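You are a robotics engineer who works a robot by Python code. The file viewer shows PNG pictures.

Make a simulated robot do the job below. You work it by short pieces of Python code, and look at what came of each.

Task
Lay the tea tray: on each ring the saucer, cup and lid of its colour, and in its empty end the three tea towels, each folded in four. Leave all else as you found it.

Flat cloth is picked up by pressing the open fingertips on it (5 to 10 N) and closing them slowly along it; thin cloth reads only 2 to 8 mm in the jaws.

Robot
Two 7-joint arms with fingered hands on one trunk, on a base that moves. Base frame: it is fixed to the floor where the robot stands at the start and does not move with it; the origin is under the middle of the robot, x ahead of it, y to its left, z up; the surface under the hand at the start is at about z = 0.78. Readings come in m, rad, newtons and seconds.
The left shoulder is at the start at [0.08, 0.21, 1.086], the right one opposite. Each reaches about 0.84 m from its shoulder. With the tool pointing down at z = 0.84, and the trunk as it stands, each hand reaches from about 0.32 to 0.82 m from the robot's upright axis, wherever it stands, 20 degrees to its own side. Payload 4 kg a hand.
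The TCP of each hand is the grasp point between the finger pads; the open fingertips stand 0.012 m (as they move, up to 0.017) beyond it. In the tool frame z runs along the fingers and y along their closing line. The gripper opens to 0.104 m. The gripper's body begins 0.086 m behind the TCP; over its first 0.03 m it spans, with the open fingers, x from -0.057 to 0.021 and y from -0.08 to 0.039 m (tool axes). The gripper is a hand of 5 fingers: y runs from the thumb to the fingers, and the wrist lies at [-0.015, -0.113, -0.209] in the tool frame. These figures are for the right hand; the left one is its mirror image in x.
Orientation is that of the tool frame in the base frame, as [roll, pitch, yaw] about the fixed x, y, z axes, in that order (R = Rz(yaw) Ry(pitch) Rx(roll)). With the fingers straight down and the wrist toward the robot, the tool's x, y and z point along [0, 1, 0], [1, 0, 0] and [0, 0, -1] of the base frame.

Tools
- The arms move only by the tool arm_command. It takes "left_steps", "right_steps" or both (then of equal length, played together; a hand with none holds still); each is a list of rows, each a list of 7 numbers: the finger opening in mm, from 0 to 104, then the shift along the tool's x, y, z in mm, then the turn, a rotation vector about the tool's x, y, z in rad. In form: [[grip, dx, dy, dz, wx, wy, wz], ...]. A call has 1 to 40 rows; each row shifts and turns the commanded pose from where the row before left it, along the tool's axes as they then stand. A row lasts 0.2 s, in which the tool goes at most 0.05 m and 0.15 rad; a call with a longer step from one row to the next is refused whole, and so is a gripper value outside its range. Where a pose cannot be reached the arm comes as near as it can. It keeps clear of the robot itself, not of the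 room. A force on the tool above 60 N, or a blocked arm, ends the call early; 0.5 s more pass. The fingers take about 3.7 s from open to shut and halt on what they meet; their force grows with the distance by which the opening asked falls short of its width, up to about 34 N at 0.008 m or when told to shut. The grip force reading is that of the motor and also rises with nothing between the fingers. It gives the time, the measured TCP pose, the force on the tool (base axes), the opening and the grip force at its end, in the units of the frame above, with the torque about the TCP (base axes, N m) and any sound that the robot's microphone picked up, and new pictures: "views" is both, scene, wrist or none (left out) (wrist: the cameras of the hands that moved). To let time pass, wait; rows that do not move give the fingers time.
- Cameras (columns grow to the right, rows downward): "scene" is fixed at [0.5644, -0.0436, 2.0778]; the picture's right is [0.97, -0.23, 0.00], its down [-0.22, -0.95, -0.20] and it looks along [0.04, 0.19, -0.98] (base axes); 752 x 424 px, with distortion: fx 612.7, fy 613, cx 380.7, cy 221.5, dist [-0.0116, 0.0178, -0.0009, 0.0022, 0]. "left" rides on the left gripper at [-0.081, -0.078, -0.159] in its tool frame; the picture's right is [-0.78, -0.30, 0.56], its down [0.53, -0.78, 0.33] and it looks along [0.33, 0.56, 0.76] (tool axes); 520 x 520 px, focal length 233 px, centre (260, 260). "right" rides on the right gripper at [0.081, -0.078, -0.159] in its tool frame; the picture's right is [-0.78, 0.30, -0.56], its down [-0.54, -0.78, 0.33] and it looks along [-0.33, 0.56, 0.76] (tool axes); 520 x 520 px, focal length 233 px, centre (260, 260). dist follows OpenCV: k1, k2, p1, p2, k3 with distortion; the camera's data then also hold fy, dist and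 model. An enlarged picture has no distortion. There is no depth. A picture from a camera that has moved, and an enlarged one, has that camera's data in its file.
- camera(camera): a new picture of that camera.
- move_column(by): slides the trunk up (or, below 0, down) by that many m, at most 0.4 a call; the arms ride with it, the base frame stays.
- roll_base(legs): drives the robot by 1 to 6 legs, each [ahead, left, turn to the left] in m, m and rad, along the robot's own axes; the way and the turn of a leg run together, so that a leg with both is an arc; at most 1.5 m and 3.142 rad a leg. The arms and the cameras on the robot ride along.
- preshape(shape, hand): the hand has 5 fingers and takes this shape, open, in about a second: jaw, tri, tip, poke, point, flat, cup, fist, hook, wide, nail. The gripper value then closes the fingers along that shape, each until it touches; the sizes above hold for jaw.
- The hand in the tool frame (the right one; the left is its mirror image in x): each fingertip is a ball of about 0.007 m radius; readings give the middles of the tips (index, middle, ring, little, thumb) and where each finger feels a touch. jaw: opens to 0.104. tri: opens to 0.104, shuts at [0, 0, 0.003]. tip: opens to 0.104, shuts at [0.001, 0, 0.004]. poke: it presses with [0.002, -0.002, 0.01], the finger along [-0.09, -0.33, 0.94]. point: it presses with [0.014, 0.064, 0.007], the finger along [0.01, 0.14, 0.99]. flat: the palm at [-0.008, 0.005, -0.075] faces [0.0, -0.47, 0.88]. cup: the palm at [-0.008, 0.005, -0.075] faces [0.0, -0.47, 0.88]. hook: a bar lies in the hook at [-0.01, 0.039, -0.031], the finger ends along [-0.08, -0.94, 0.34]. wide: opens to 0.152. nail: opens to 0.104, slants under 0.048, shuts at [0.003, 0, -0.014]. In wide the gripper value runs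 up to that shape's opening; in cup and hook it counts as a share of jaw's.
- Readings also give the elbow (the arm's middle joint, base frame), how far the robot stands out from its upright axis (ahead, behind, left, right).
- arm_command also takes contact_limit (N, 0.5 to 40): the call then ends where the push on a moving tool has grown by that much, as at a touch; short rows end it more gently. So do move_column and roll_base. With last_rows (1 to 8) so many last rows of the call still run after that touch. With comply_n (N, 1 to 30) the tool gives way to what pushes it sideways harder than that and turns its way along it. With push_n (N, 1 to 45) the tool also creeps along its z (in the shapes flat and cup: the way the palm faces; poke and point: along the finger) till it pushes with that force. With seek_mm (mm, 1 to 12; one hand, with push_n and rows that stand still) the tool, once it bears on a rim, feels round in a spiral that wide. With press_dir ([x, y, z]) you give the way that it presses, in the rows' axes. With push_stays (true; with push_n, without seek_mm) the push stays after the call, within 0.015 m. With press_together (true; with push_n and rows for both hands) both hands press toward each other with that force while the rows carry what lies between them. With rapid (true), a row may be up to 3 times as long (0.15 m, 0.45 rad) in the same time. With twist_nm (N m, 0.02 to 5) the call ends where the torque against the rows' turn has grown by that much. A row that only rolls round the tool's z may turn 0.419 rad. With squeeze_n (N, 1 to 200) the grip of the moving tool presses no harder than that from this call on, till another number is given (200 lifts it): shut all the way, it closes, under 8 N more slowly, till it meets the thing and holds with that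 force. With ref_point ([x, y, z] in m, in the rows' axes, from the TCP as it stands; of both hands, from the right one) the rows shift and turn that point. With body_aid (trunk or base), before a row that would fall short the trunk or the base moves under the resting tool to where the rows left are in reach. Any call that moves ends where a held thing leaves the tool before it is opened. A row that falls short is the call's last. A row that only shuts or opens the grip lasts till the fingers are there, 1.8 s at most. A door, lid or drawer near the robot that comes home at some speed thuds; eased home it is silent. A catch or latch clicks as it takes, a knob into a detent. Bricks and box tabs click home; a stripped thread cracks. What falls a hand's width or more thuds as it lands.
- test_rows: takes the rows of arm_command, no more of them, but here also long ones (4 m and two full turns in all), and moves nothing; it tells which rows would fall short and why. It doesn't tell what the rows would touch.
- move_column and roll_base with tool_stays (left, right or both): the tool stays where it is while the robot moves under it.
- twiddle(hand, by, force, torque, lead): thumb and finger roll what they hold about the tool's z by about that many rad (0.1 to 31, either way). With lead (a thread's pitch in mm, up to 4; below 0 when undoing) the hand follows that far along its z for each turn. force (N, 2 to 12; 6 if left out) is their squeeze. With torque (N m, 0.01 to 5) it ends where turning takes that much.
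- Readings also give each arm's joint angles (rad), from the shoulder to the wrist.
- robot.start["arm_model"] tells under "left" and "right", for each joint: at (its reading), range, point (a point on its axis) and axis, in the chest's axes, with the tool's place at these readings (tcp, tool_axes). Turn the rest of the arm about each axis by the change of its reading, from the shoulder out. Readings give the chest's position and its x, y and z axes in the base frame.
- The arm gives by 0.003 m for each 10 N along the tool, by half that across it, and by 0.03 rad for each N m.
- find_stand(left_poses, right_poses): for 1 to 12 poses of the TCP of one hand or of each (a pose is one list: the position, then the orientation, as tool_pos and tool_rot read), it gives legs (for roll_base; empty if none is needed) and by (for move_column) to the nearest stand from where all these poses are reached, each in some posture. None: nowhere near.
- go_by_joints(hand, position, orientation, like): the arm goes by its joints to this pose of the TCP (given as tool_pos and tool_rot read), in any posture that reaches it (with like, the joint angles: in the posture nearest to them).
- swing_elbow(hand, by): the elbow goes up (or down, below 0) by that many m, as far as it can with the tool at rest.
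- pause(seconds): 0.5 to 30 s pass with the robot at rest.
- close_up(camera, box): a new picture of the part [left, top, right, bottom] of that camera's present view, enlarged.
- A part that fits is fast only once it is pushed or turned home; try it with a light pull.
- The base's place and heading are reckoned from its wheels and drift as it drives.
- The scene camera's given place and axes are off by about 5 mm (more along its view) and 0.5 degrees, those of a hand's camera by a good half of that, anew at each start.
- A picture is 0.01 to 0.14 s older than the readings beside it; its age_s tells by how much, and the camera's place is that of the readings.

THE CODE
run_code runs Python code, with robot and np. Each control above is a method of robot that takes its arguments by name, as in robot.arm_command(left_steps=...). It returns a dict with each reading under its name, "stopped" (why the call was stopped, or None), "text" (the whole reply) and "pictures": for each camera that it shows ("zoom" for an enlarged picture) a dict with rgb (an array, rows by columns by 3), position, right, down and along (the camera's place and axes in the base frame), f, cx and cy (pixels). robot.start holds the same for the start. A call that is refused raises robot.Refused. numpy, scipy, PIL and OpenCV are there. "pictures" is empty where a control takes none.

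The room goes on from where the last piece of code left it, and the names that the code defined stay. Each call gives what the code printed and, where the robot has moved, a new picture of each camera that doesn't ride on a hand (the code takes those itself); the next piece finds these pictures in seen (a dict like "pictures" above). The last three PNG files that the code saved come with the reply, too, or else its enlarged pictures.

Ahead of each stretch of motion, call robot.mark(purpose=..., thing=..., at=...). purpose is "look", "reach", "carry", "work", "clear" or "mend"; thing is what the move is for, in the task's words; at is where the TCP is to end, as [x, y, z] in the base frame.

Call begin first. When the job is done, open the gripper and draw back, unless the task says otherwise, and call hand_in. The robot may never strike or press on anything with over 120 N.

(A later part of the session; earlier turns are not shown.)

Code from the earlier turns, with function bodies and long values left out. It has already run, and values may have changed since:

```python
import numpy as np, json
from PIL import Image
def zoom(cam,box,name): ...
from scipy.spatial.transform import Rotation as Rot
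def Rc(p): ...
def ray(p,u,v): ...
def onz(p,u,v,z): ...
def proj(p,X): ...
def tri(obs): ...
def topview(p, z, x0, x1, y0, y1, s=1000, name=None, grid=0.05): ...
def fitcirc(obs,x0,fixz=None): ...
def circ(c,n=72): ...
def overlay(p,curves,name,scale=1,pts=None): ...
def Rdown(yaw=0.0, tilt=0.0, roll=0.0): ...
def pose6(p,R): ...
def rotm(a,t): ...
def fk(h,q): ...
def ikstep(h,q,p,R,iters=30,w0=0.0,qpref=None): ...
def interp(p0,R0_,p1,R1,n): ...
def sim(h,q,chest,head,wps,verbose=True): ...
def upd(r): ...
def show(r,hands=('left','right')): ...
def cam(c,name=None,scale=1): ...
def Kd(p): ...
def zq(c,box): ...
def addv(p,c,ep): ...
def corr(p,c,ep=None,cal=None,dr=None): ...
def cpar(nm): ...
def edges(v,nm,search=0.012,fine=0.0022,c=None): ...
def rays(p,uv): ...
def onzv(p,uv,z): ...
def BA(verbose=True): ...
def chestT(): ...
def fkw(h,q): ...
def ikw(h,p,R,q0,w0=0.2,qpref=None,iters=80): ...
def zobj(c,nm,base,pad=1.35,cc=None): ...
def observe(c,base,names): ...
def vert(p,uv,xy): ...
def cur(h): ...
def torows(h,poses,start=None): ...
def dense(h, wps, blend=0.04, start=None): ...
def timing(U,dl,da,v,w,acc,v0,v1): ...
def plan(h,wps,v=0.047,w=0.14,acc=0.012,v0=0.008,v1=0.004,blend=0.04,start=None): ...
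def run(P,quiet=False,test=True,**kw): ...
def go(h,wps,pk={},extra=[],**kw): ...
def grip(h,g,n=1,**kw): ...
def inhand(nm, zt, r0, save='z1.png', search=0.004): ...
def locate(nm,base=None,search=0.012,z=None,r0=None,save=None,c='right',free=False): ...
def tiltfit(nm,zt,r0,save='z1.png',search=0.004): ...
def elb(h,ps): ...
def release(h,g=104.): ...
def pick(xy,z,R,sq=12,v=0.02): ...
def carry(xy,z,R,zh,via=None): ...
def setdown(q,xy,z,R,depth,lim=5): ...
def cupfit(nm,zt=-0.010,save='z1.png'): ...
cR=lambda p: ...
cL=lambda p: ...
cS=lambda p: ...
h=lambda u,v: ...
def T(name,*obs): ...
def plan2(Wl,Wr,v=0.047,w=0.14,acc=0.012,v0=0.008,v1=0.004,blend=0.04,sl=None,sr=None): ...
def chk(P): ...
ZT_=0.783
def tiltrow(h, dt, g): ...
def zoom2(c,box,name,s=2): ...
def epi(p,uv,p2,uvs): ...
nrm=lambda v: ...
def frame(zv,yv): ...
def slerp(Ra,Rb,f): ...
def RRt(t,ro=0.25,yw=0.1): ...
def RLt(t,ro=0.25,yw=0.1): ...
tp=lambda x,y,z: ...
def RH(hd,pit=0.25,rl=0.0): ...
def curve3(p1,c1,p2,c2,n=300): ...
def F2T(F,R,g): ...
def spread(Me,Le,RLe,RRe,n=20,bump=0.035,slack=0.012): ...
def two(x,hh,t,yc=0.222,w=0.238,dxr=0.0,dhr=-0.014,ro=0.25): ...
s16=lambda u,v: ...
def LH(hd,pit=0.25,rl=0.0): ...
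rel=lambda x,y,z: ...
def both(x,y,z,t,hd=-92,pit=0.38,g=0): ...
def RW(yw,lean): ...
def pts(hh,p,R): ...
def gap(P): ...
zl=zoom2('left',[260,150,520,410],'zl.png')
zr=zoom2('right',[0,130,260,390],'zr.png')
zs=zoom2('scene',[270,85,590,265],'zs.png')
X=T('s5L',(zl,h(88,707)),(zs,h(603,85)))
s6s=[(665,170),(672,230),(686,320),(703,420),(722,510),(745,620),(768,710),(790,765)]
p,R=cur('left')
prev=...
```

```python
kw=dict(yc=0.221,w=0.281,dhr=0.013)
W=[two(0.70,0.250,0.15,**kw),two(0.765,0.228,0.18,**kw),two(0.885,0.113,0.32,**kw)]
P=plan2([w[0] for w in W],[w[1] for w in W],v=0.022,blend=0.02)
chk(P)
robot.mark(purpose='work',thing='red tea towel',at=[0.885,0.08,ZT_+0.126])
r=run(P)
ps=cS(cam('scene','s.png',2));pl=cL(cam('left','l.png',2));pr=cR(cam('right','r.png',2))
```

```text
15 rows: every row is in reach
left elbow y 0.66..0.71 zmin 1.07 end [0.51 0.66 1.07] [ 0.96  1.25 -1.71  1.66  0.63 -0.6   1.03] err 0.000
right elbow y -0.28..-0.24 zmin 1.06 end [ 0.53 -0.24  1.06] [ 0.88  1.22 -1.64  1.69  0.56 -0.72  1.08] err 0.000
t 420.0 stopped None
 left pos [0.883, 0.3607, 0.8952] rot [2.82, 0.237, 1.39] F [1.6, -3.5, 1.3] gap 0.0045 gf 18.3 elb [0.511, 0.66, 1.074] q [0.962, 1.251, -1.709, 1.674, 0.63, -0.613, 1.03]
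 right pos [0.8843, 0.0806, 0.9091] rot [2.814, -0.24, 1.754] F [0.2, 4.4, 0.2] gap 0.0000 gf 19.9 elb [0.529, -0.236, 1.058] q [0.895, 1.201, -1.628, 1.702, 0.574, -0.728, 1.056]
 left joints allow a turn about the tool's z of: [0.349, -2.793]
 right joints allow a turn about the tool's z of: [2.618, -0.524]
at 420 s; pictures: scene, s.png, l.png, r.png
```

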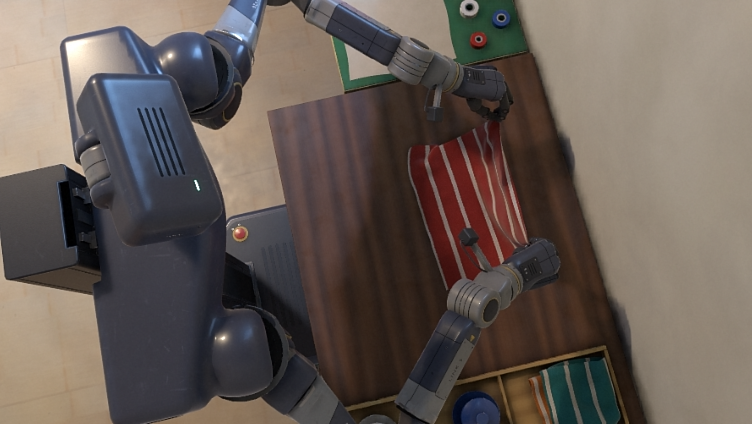

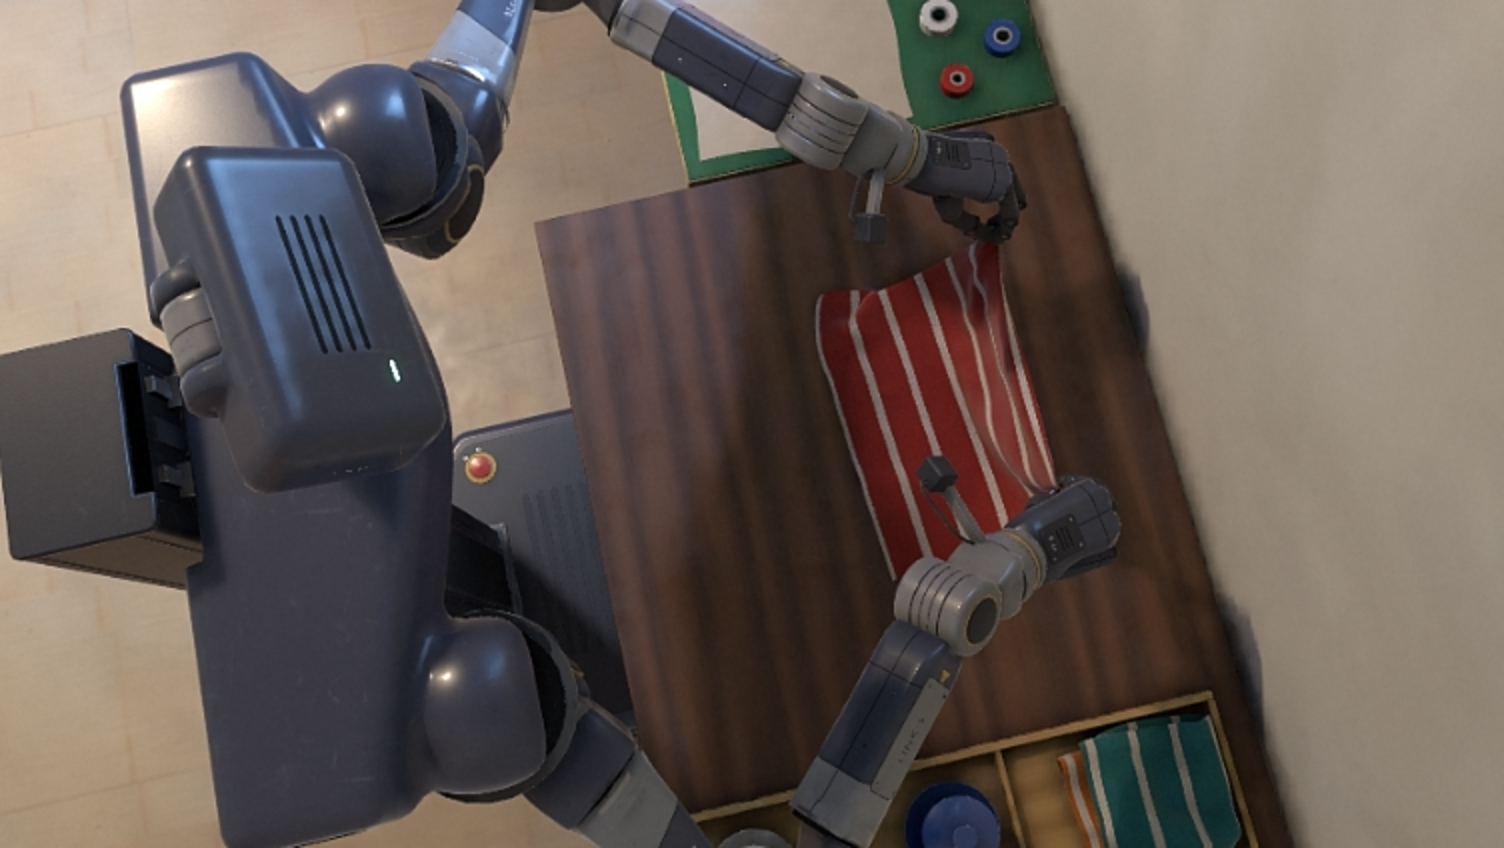

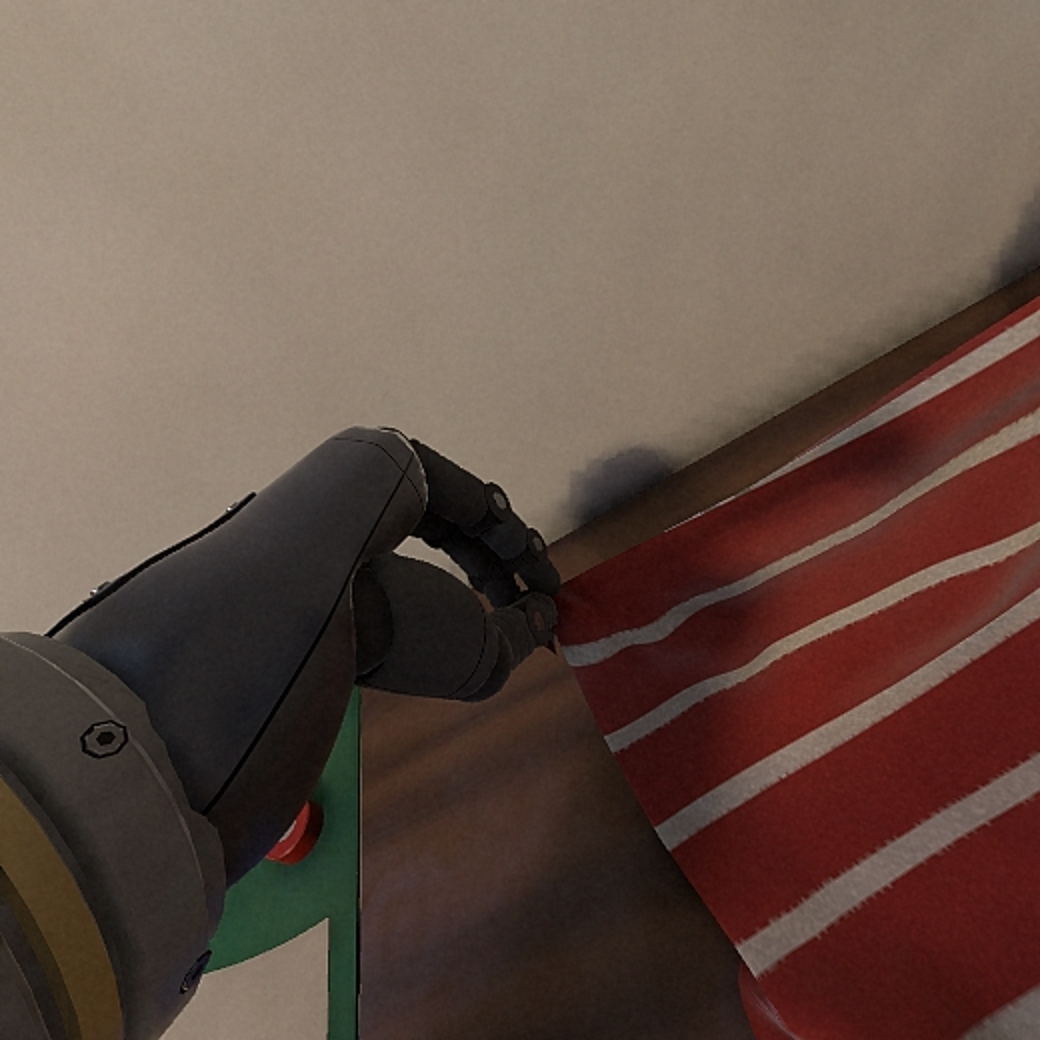

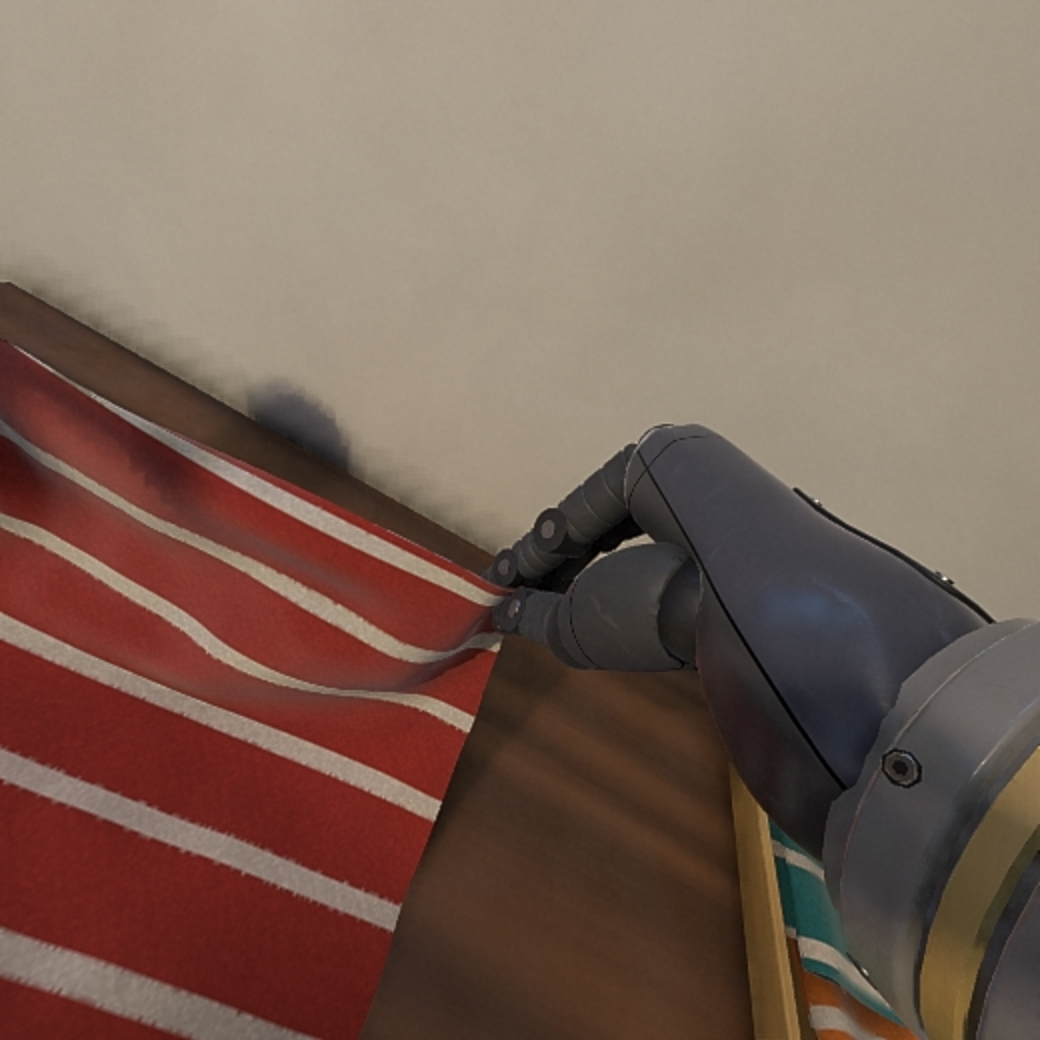

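```python
zs=zoom2('scene',[300,110,620,290],'zs.png');zs2=zoom2('scene',[385,125,475,176],'zs2.png')
_=topview(zoom2('scene',[250,90,650,315],'tmp.png'),ZT_+0.002,0.68,0.95,0.02,0.44,s=2400,name='top.png',grid=0.02)
for nm,uv in (('s3',(668,836)),('s2',(748,960))): print('L',nm,onz(pl,*h(*uv),ZT_+0.003).round(4))
for nm,uv in (('s3',(438,812)),('s2',(397,919))): print('R',nm,onz(pr,*h(*uv),ZT_+0.003).round(4))
Image.open('zs2.png').save('zs2.png')
```

```text
L s3 [0.8254 0.359  0.786 ]
L s2 [0.7798 0.3519 0.786 ]
R s3 [0.8471 0.0517 0.786 ]
R s2 [0.8026 0.0517 0.786 ]
at 420 s; pictures: tmp.png, top.png, zs2.png
```

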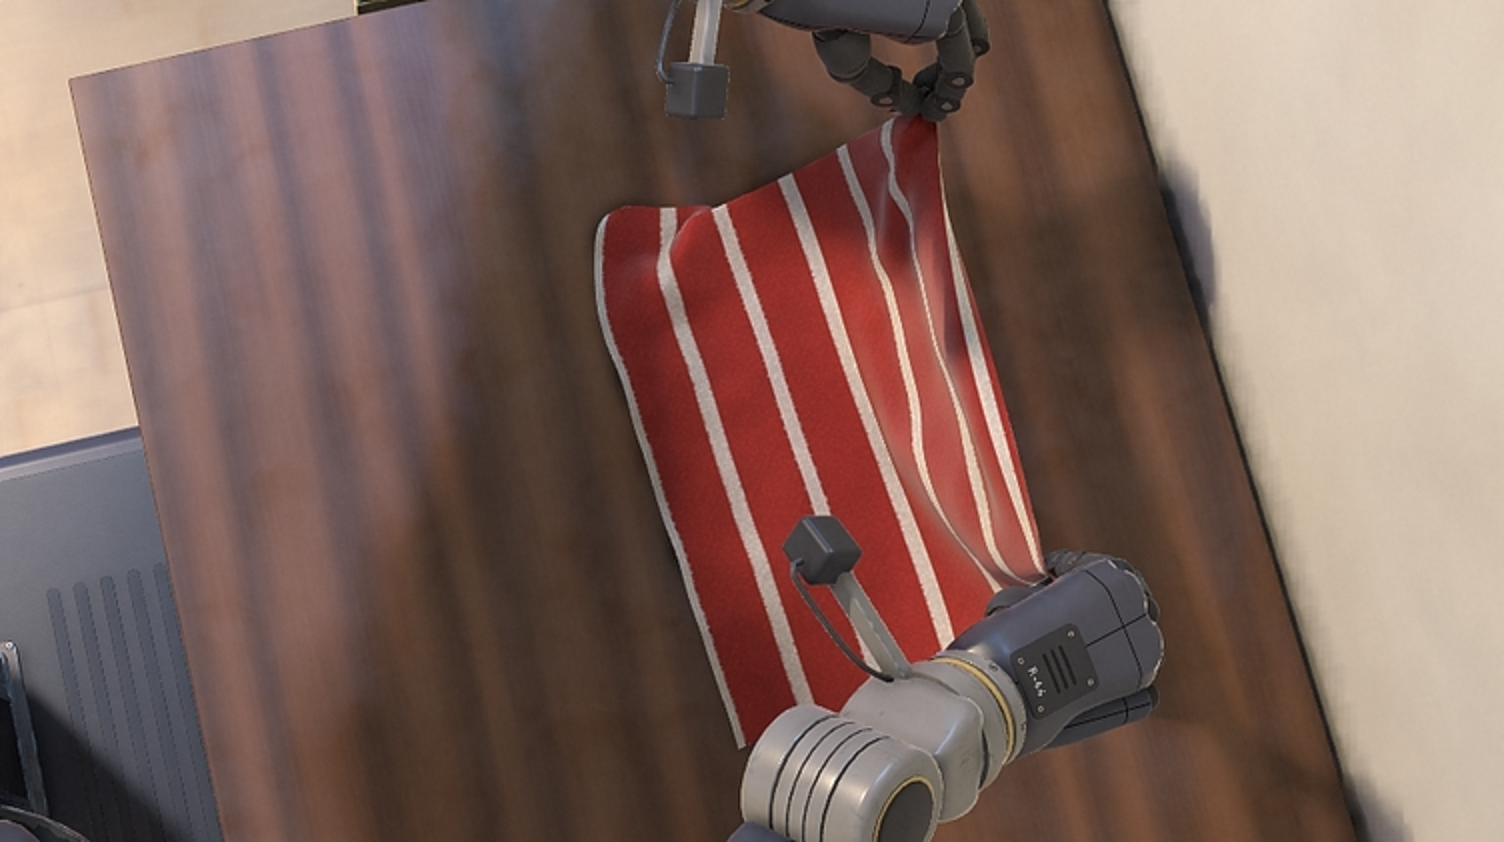

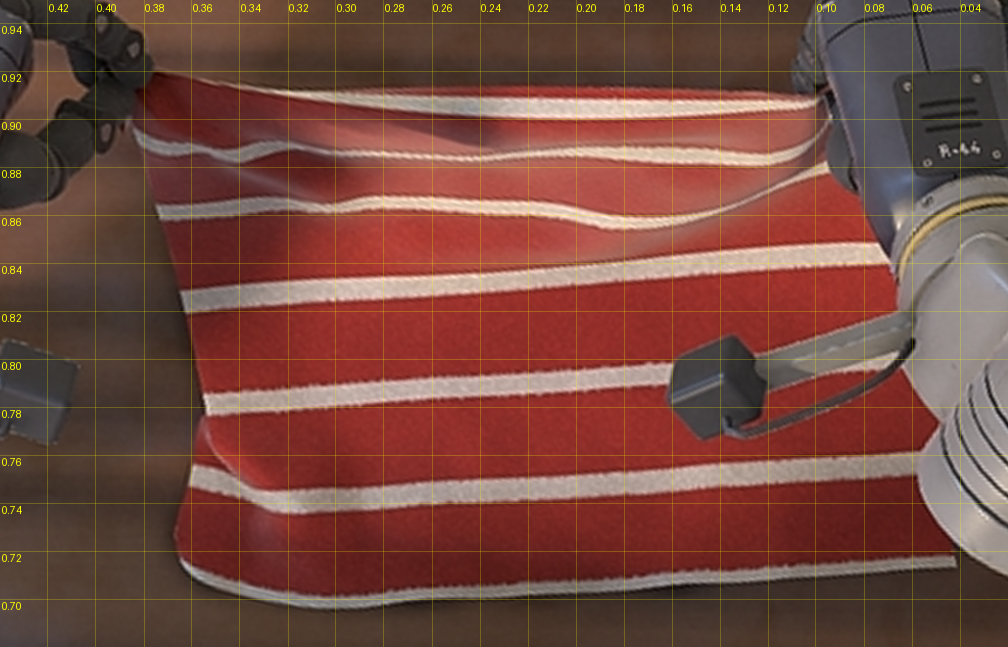

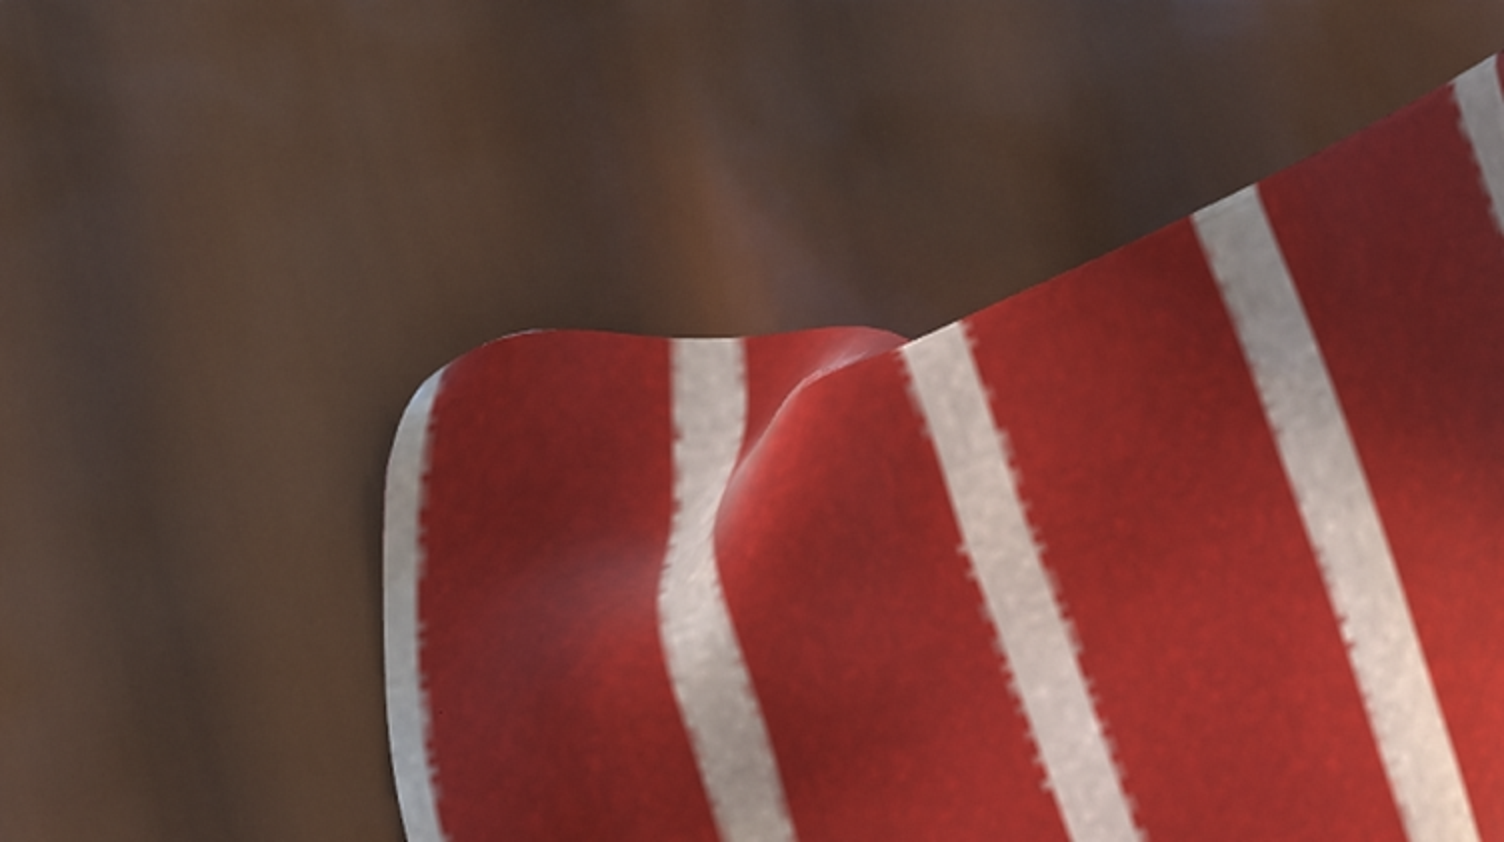

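```python
zl=zoom2('left',[310,400,430,520],'zl.png');zl2=zoom2('left',[250,290,360,400],'zl2.png');zs2=zoom2('scene',[430,105,520,156],'zs2.png')
print(zl['position'])
```

```text
[0.75593027 0.3340702  1.03892536]
at 420 s; pictures: zl.png, zl2.png, zs2.png
```

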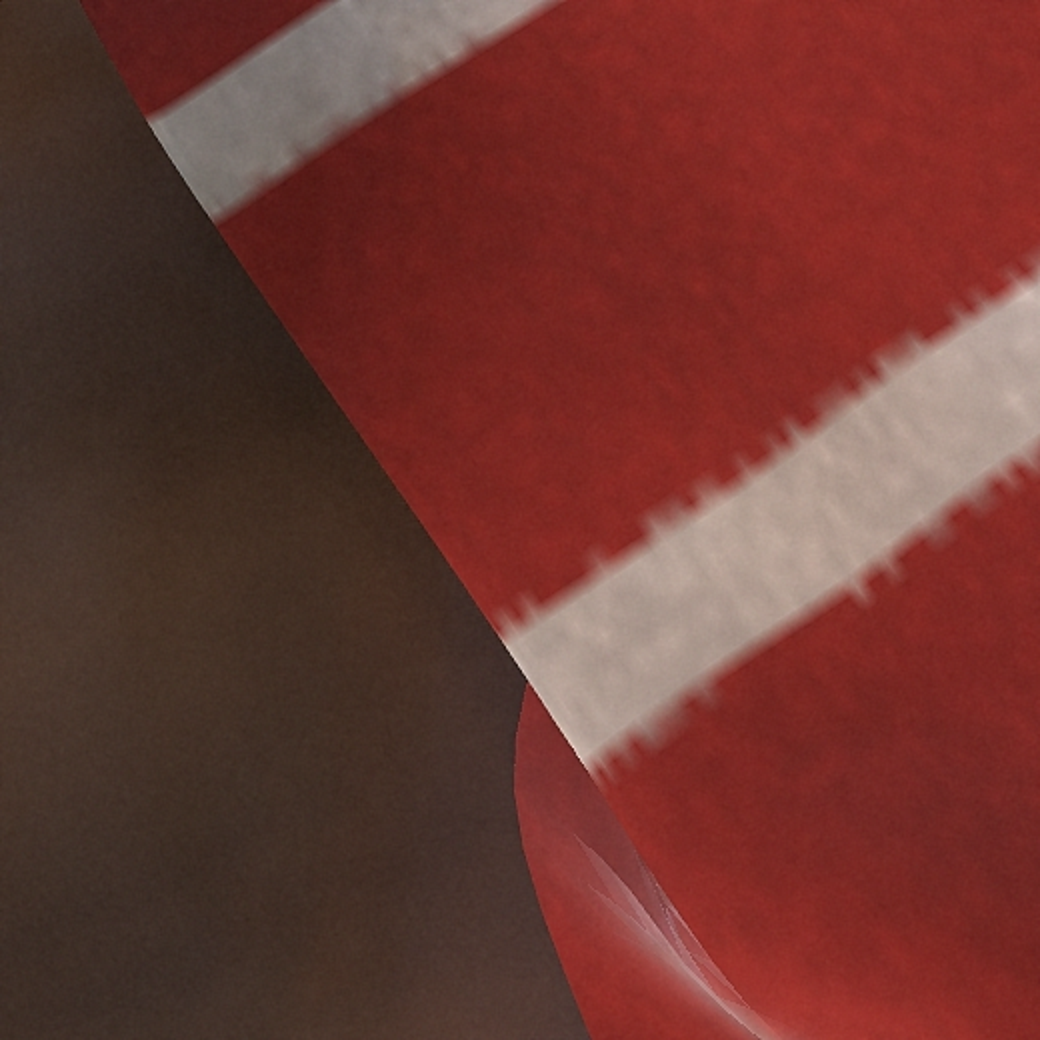

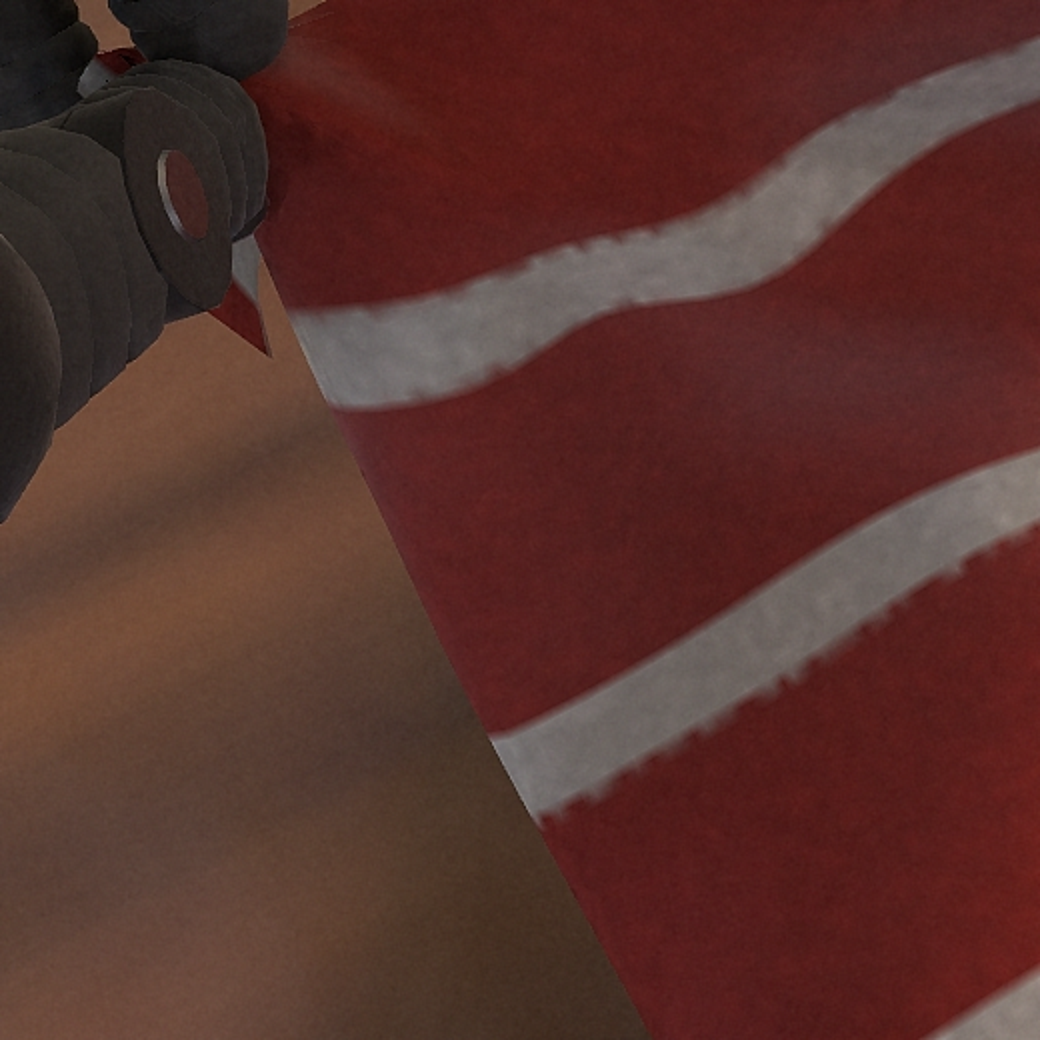

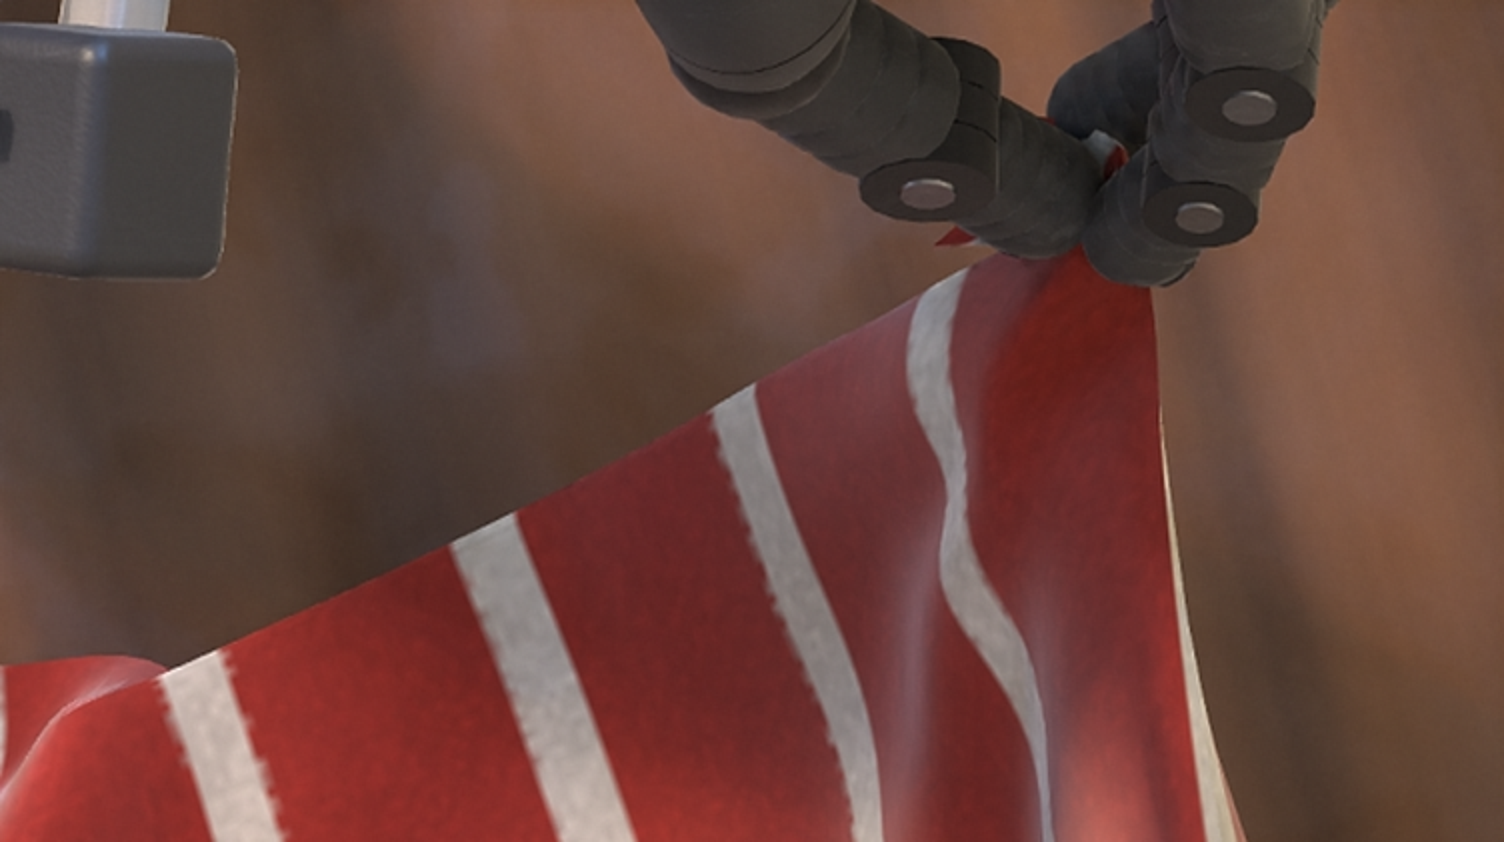

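```python
def swing(Pl,Pr,RLe,RRe,n=20,bump=0.035,slack=0.012):
    pl,Rl=cur('left');pr,Rr=cur('right');M0=(pl+pr)/2;d0=pl-pr;L0=np.linalg.norm(d0);d0/=L0
    Pl=np.array(Pl);Pr=np.array(Pr);Me=(Pl+Pr)/2;Le=np.linalg.norm(Pl-Pr);d1=(Pl-Pr)/Le
    ax=nrm(np.cross(d0,d1));an=np.arccos(d0@d1)
    P={'left':[],'right':[]}
    for i in range(1,n+1):
        t=i/n;s=0.35*t+0.65*(3*t*t-2*t**3)
        d=Rot.from_rotvec(ax*an*s).apply(d0);M=M0+(Me-M0)*s+[0,0,bump*np.sin(np.pi*s)]
        L=L0+(Le-L0)*s-slack*abs(np.sin(np.pi*s))**0.7
        P['left'].append((M+d*L/2,slerp(Rl,RLe,s),0));P['right'].append((M-d*L/2,slerp(Rr,RRe,s),0))
    print('L0',L0,Le);return P
for Rr in (Rdown(0.0,0.35,0.0),Rdown(0.0,0.35,-0.25),Rdown(-0.2,0.35,-0.25)):
    P=swing((0.795,0.225,0.985),(0.81,0.17,1.25),LH(-70,0.25),Rr,n=14,bump=0.04,slack=0.008)
    chk(P);print(gap(P),max(np.linalg.norm(np.array(r_[4:])) for hh in P for r_ in torows(hh,P[hh])),max(np.linalg.norm(np.array(r_[1:4])) for hh in P for r_ in torows(hh,P[hh])))
```

```text
L0 0.28044769565821004 0.27106272336859605
14 rows: every row is in reach
left elbow y 0.55..0.67 zmin 0.90 end [0.4  0.55 0.9 ] [ 1.18  0.48 -1.6   2.    0.4  -0.56  1.53] err 0.000
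right elbow y -0.24..-0.13 zmin 1.07 end [ 0.6  -0.13  1.31] [ 0.42  2.12 -1.14  1.58  1.18 -1.63  1.18] err 0.000
0.22947889774290908 0.10604619730464884 39.93762562114423
L0 0.28044769565821004 0.27106272336859605
14 rows: every row is in reach
left elbow y 0.55..0.67 zmin 0.90 end [0.4  0.55 0.9 ] [ 1.18  0.48 -1.6   2.    0.4  -0.56  1.53] err 0.000
right elbow y -0.24..-0.08 zmin 1.07 end [ 0.61 -0.08  1.32] [ 0.22  2.14 -1.26  1.48  1.08 -1.83  1.08] err 0.001
0.22536922945578874 0.10604619730464884 39.93762562114423
L0 0.28044769565821004 0.27106272336859605
14 rows: every row is in reach
left elbow y 0.55..0.67 zmin 0.90 end [0.4  0.55 0.9 ] [ 1.18  0.48 -1.6   2.    0.4  -0.56  1.53] err 0.000
right elbow y -0.24..-0.05 zmin 1.07 end [ 0.62 -0.05  1.32] [ 0.08  2.14 -1.34  1.36  1.02 -1.98  1.17] err 0.001
0.21828899091396603 0.10604619730464884 39.93762562114423
at 420 s; pictures: scene
```

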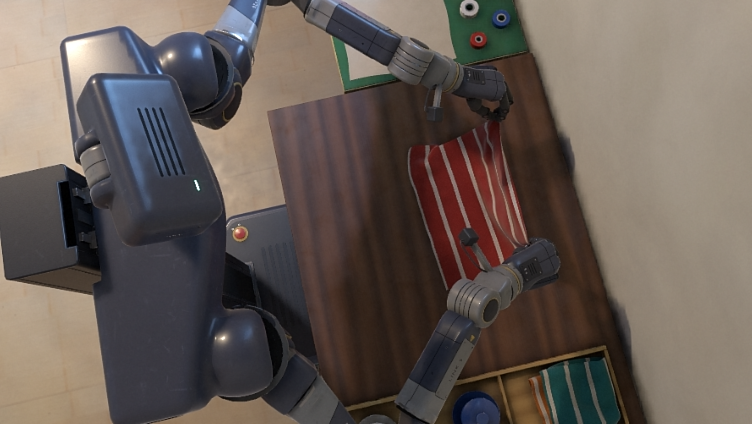

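```python
P=swing((0.80,0.225,0.995),(0.81,0.17,1.26),LH(-80,0.3),Rdown(0.0,0.35,-0.2),n=15,bump=0.05,slack=0.008)
chk(P)
robot.mark(purpose='mend',thing='red tea towel',at=[0.81,0.17,1.26])
r=run(P)
robot.pause(seconds=0.6)
ps=cS(cam('scene','s.png',2));pl=cL(cam('left','l.png',2));pr=cR(cam('right','r.png',2))
```

```text
L0 0.28044769565821004 0.2708320512790168
15 rows: every row is in reach
left elbow y 0.61..0.67 zmin 0.96 end [0.45 0.61 0.96] [ 1.08  0.81 -1.57  1.92  0.8  -0.48  1.43] err 0.000
right elbow y -0.24..-0.09 zmin 1.07 end [ 0.61 -0.09  1.32] [ 0.25  2.14 -1.21  1.47  1.09 -1.81  1.07] err 0.001
t 423.6 stopped None
 left pos [0.8012, 0.2274, 0.9959] rot [3.136, 1.274, 1.743] F [3.0, 1.6, 3.2] gap 0.0045 gf 17.9 elb [0.45, 0.614, 0.958] q [1.075, 0.806, -1.567, 1.925, 0.787, -0.48, 1.436]
 right pos [0.8094, 0.17, 1.2595] rot [2.781, 0.188, 1.493] F [0.2, -0.3, -2.0] gap 0.0000 gf 19.8 elb [0.645, -0.064, 1.268] q [0.15, 1.953, -1.016, 1.489, 0.81, -1.991, 0.949]
 left joints allow a turn about the tool's z of: [4.887, -2.443]
 right joints allow a turn about the tool's z of: [0.0, -1.92]
at 426 s; pictures: scene, s.png, l.png, r.png
```

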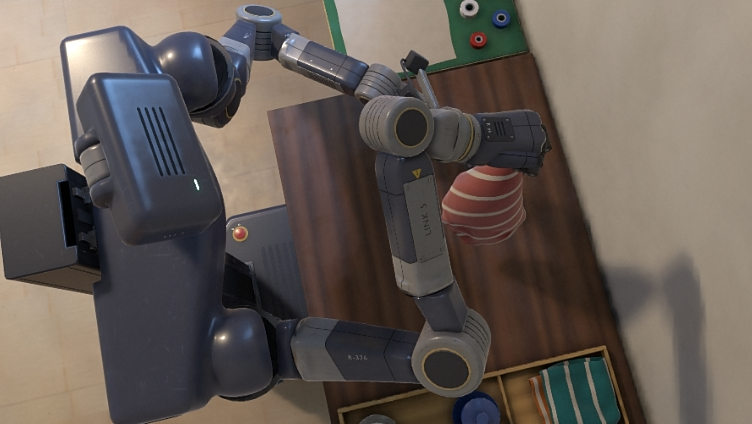

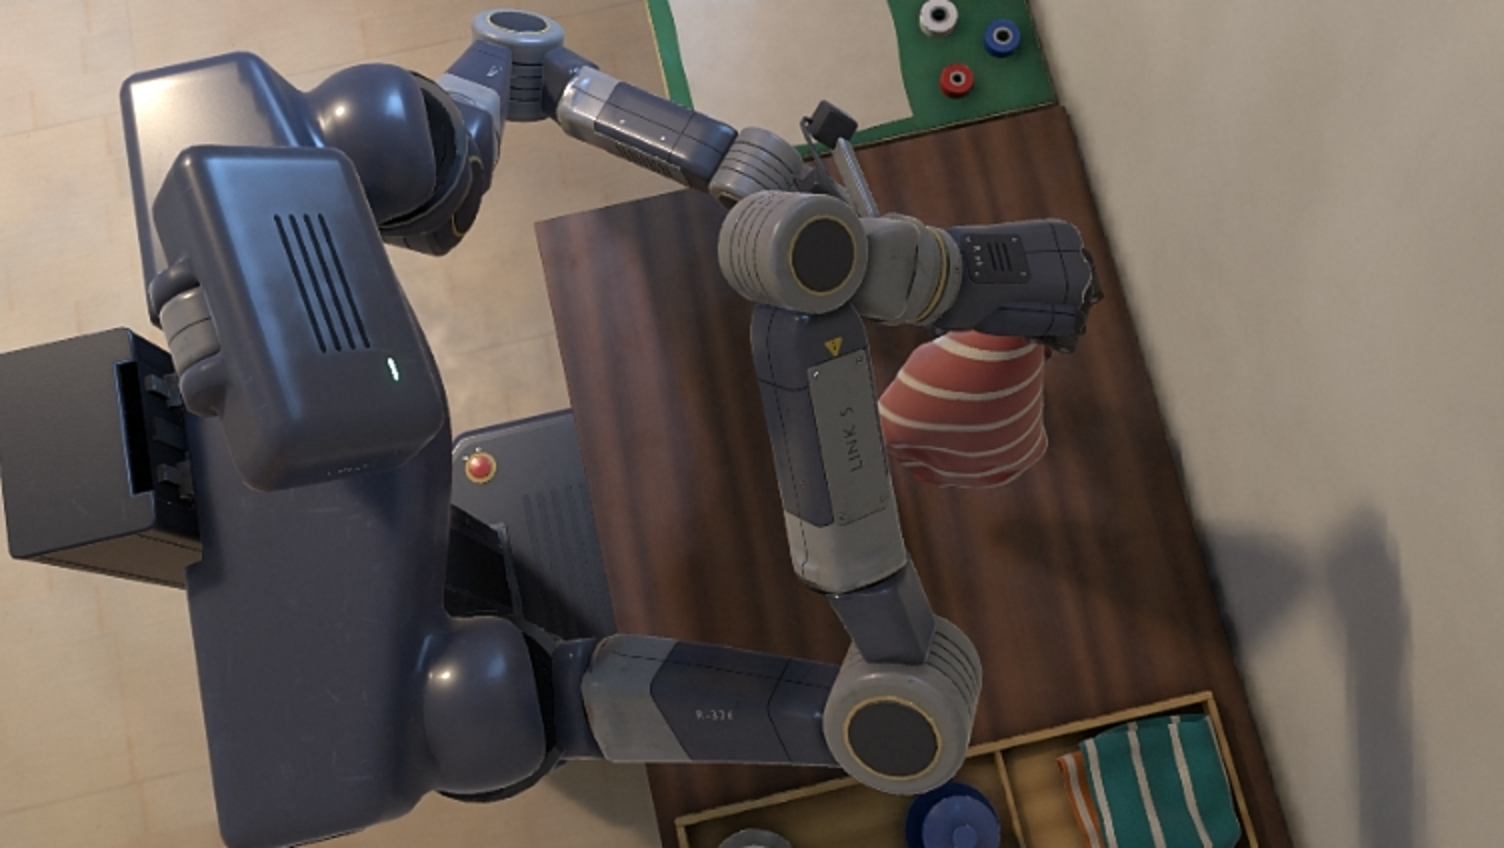

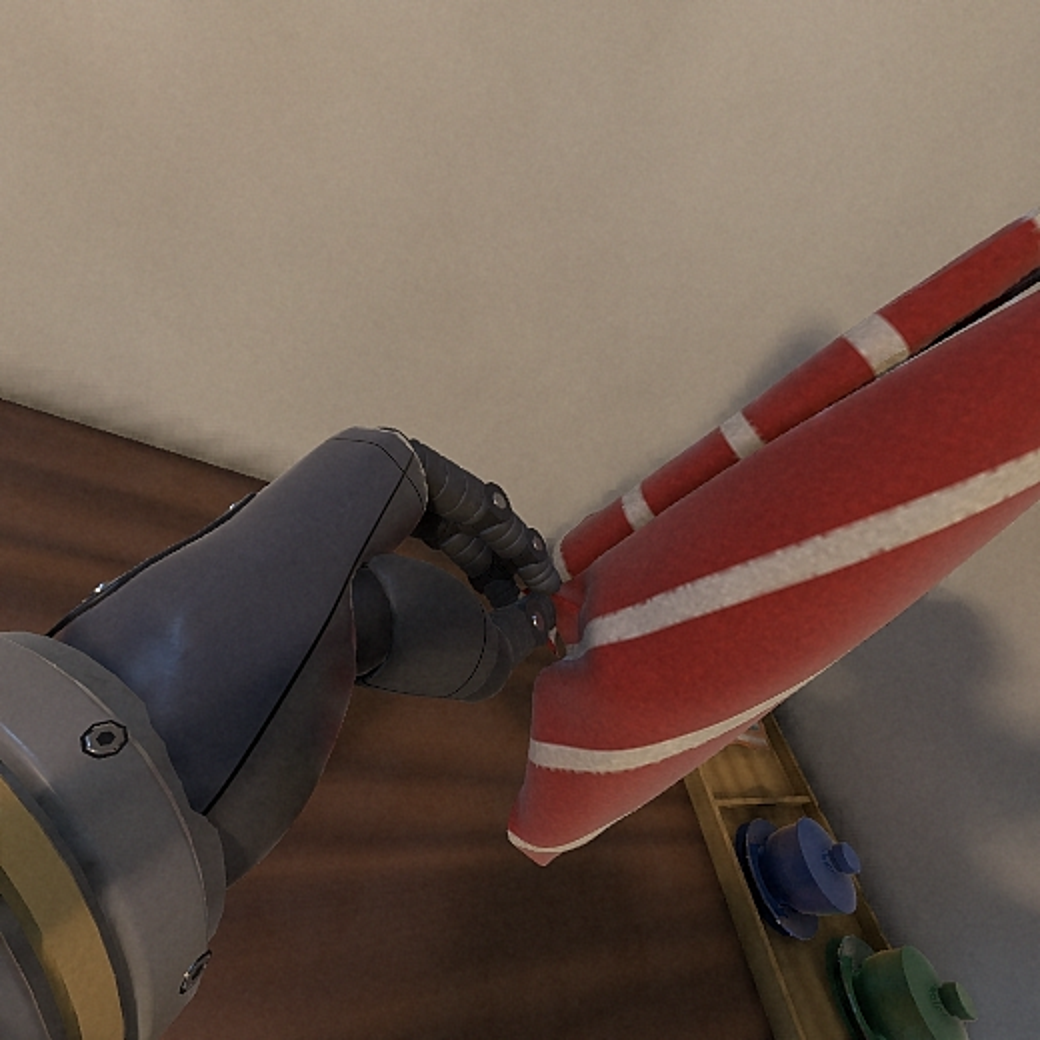

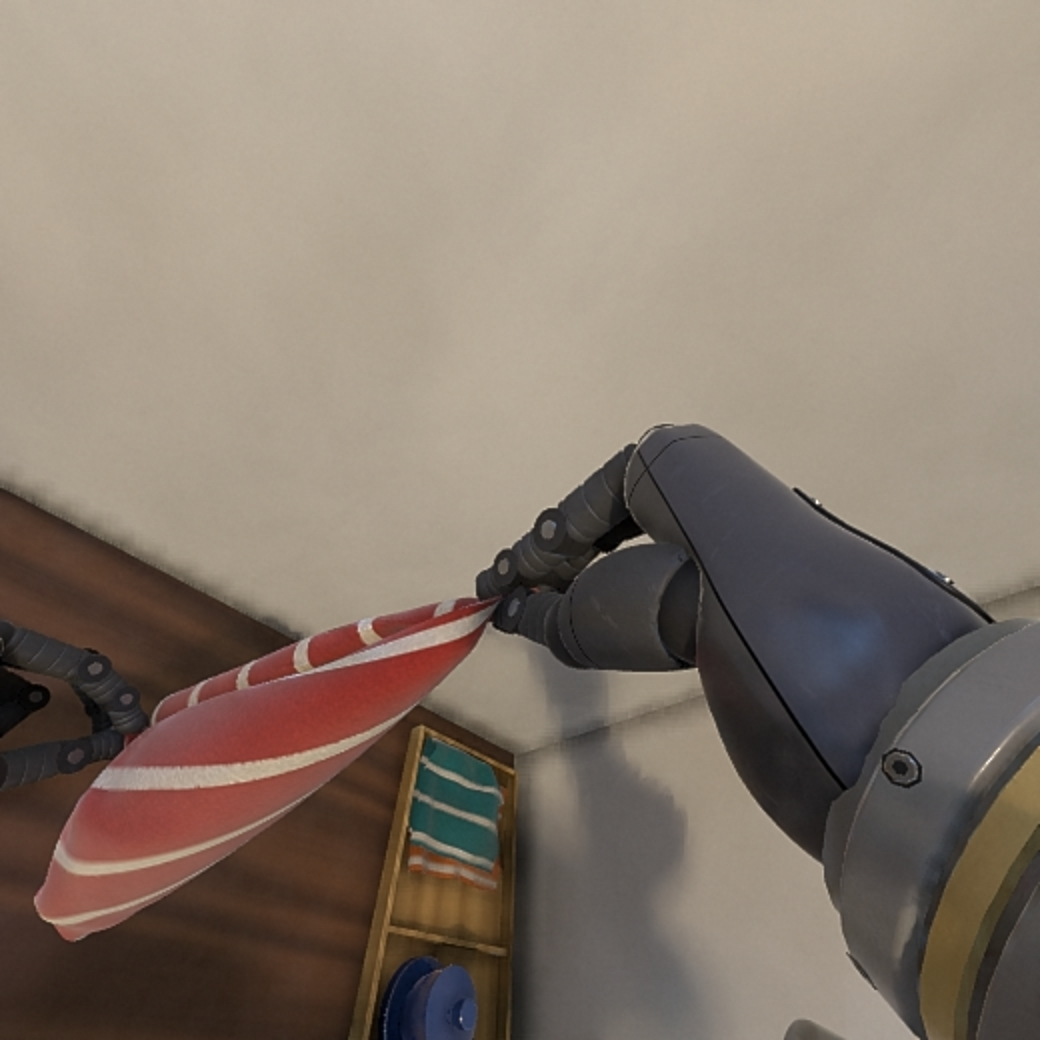

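```python
robot.mark(purpose='mend',thing='red tea towel',at=[0.80,0.31,0.985])
P=plan2([((0.80,0.315,0.985),LH(-90,0.25),32)],[((0.80,0.17,1.27),Rdown(0.6,0.35,-0.2),0)],v=0.025,w=0.1)
chk(P)
release('left',32)
P=plan2([((0.80,0.315,0.985),LH(-90,0.25),32)],[((0.80,0.17,1.27),Rdown(0.6,0.35,-0.2),0)],v=0.025,w=0.1)
r=run(P)
robot.pause(seconds=0.8)
ps=cS(cam('scene','s.png',2));pl=cL(cam('left','l.png',2));pr=cR(cam('right','r.png',2))
```

```text
8 rows: every row is in reach
left elbow y 0.63..0.68 zmin 0.97 end [0.51 0.67 1.22] [ 0.99  1.71 -2.28  1.69  1.11  0.58  1.82] err 0.000
right elbow y -0.12..-0.07 zmin 1.22 end [ 0.64 -0.12  1.22] [ 0.36  1.79 -0.73  1.61  1.07 -1.68  0.45] err 0.000
opened 0.0315 None None
t 431.1 stopped None
 left pos [0.7996, 0.3155, 0.9845] rot [-3.127, 1.319, 1.588] F [3.9, 1.1, -1.1] gap 0.0315 gf 0.1 elb [0.511, 0.671, 1.22] q [0.998, 1.709, -2.269, 1.71, 1.115, 0.562, 1.813]
 right pos [0.7996, 0.1695, 1.2704] rot [2.787, 0.192, 2.106] F [-0.1, -0.3, 0.5] gap 0.0000 gf 19.9 elb [0.642, -0.12, 1.214] q [0.354, 1.782, -0.71, 1.613, 1.059, -1.7, 0.435]
 left joints allow a turn about the tool's z of: [2.269, 0.0]
 right joints allow a turn about the tool's z of: [0.698, -1.571]
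at 434 s; pictures: scene, s.png, l.png, r.png
```

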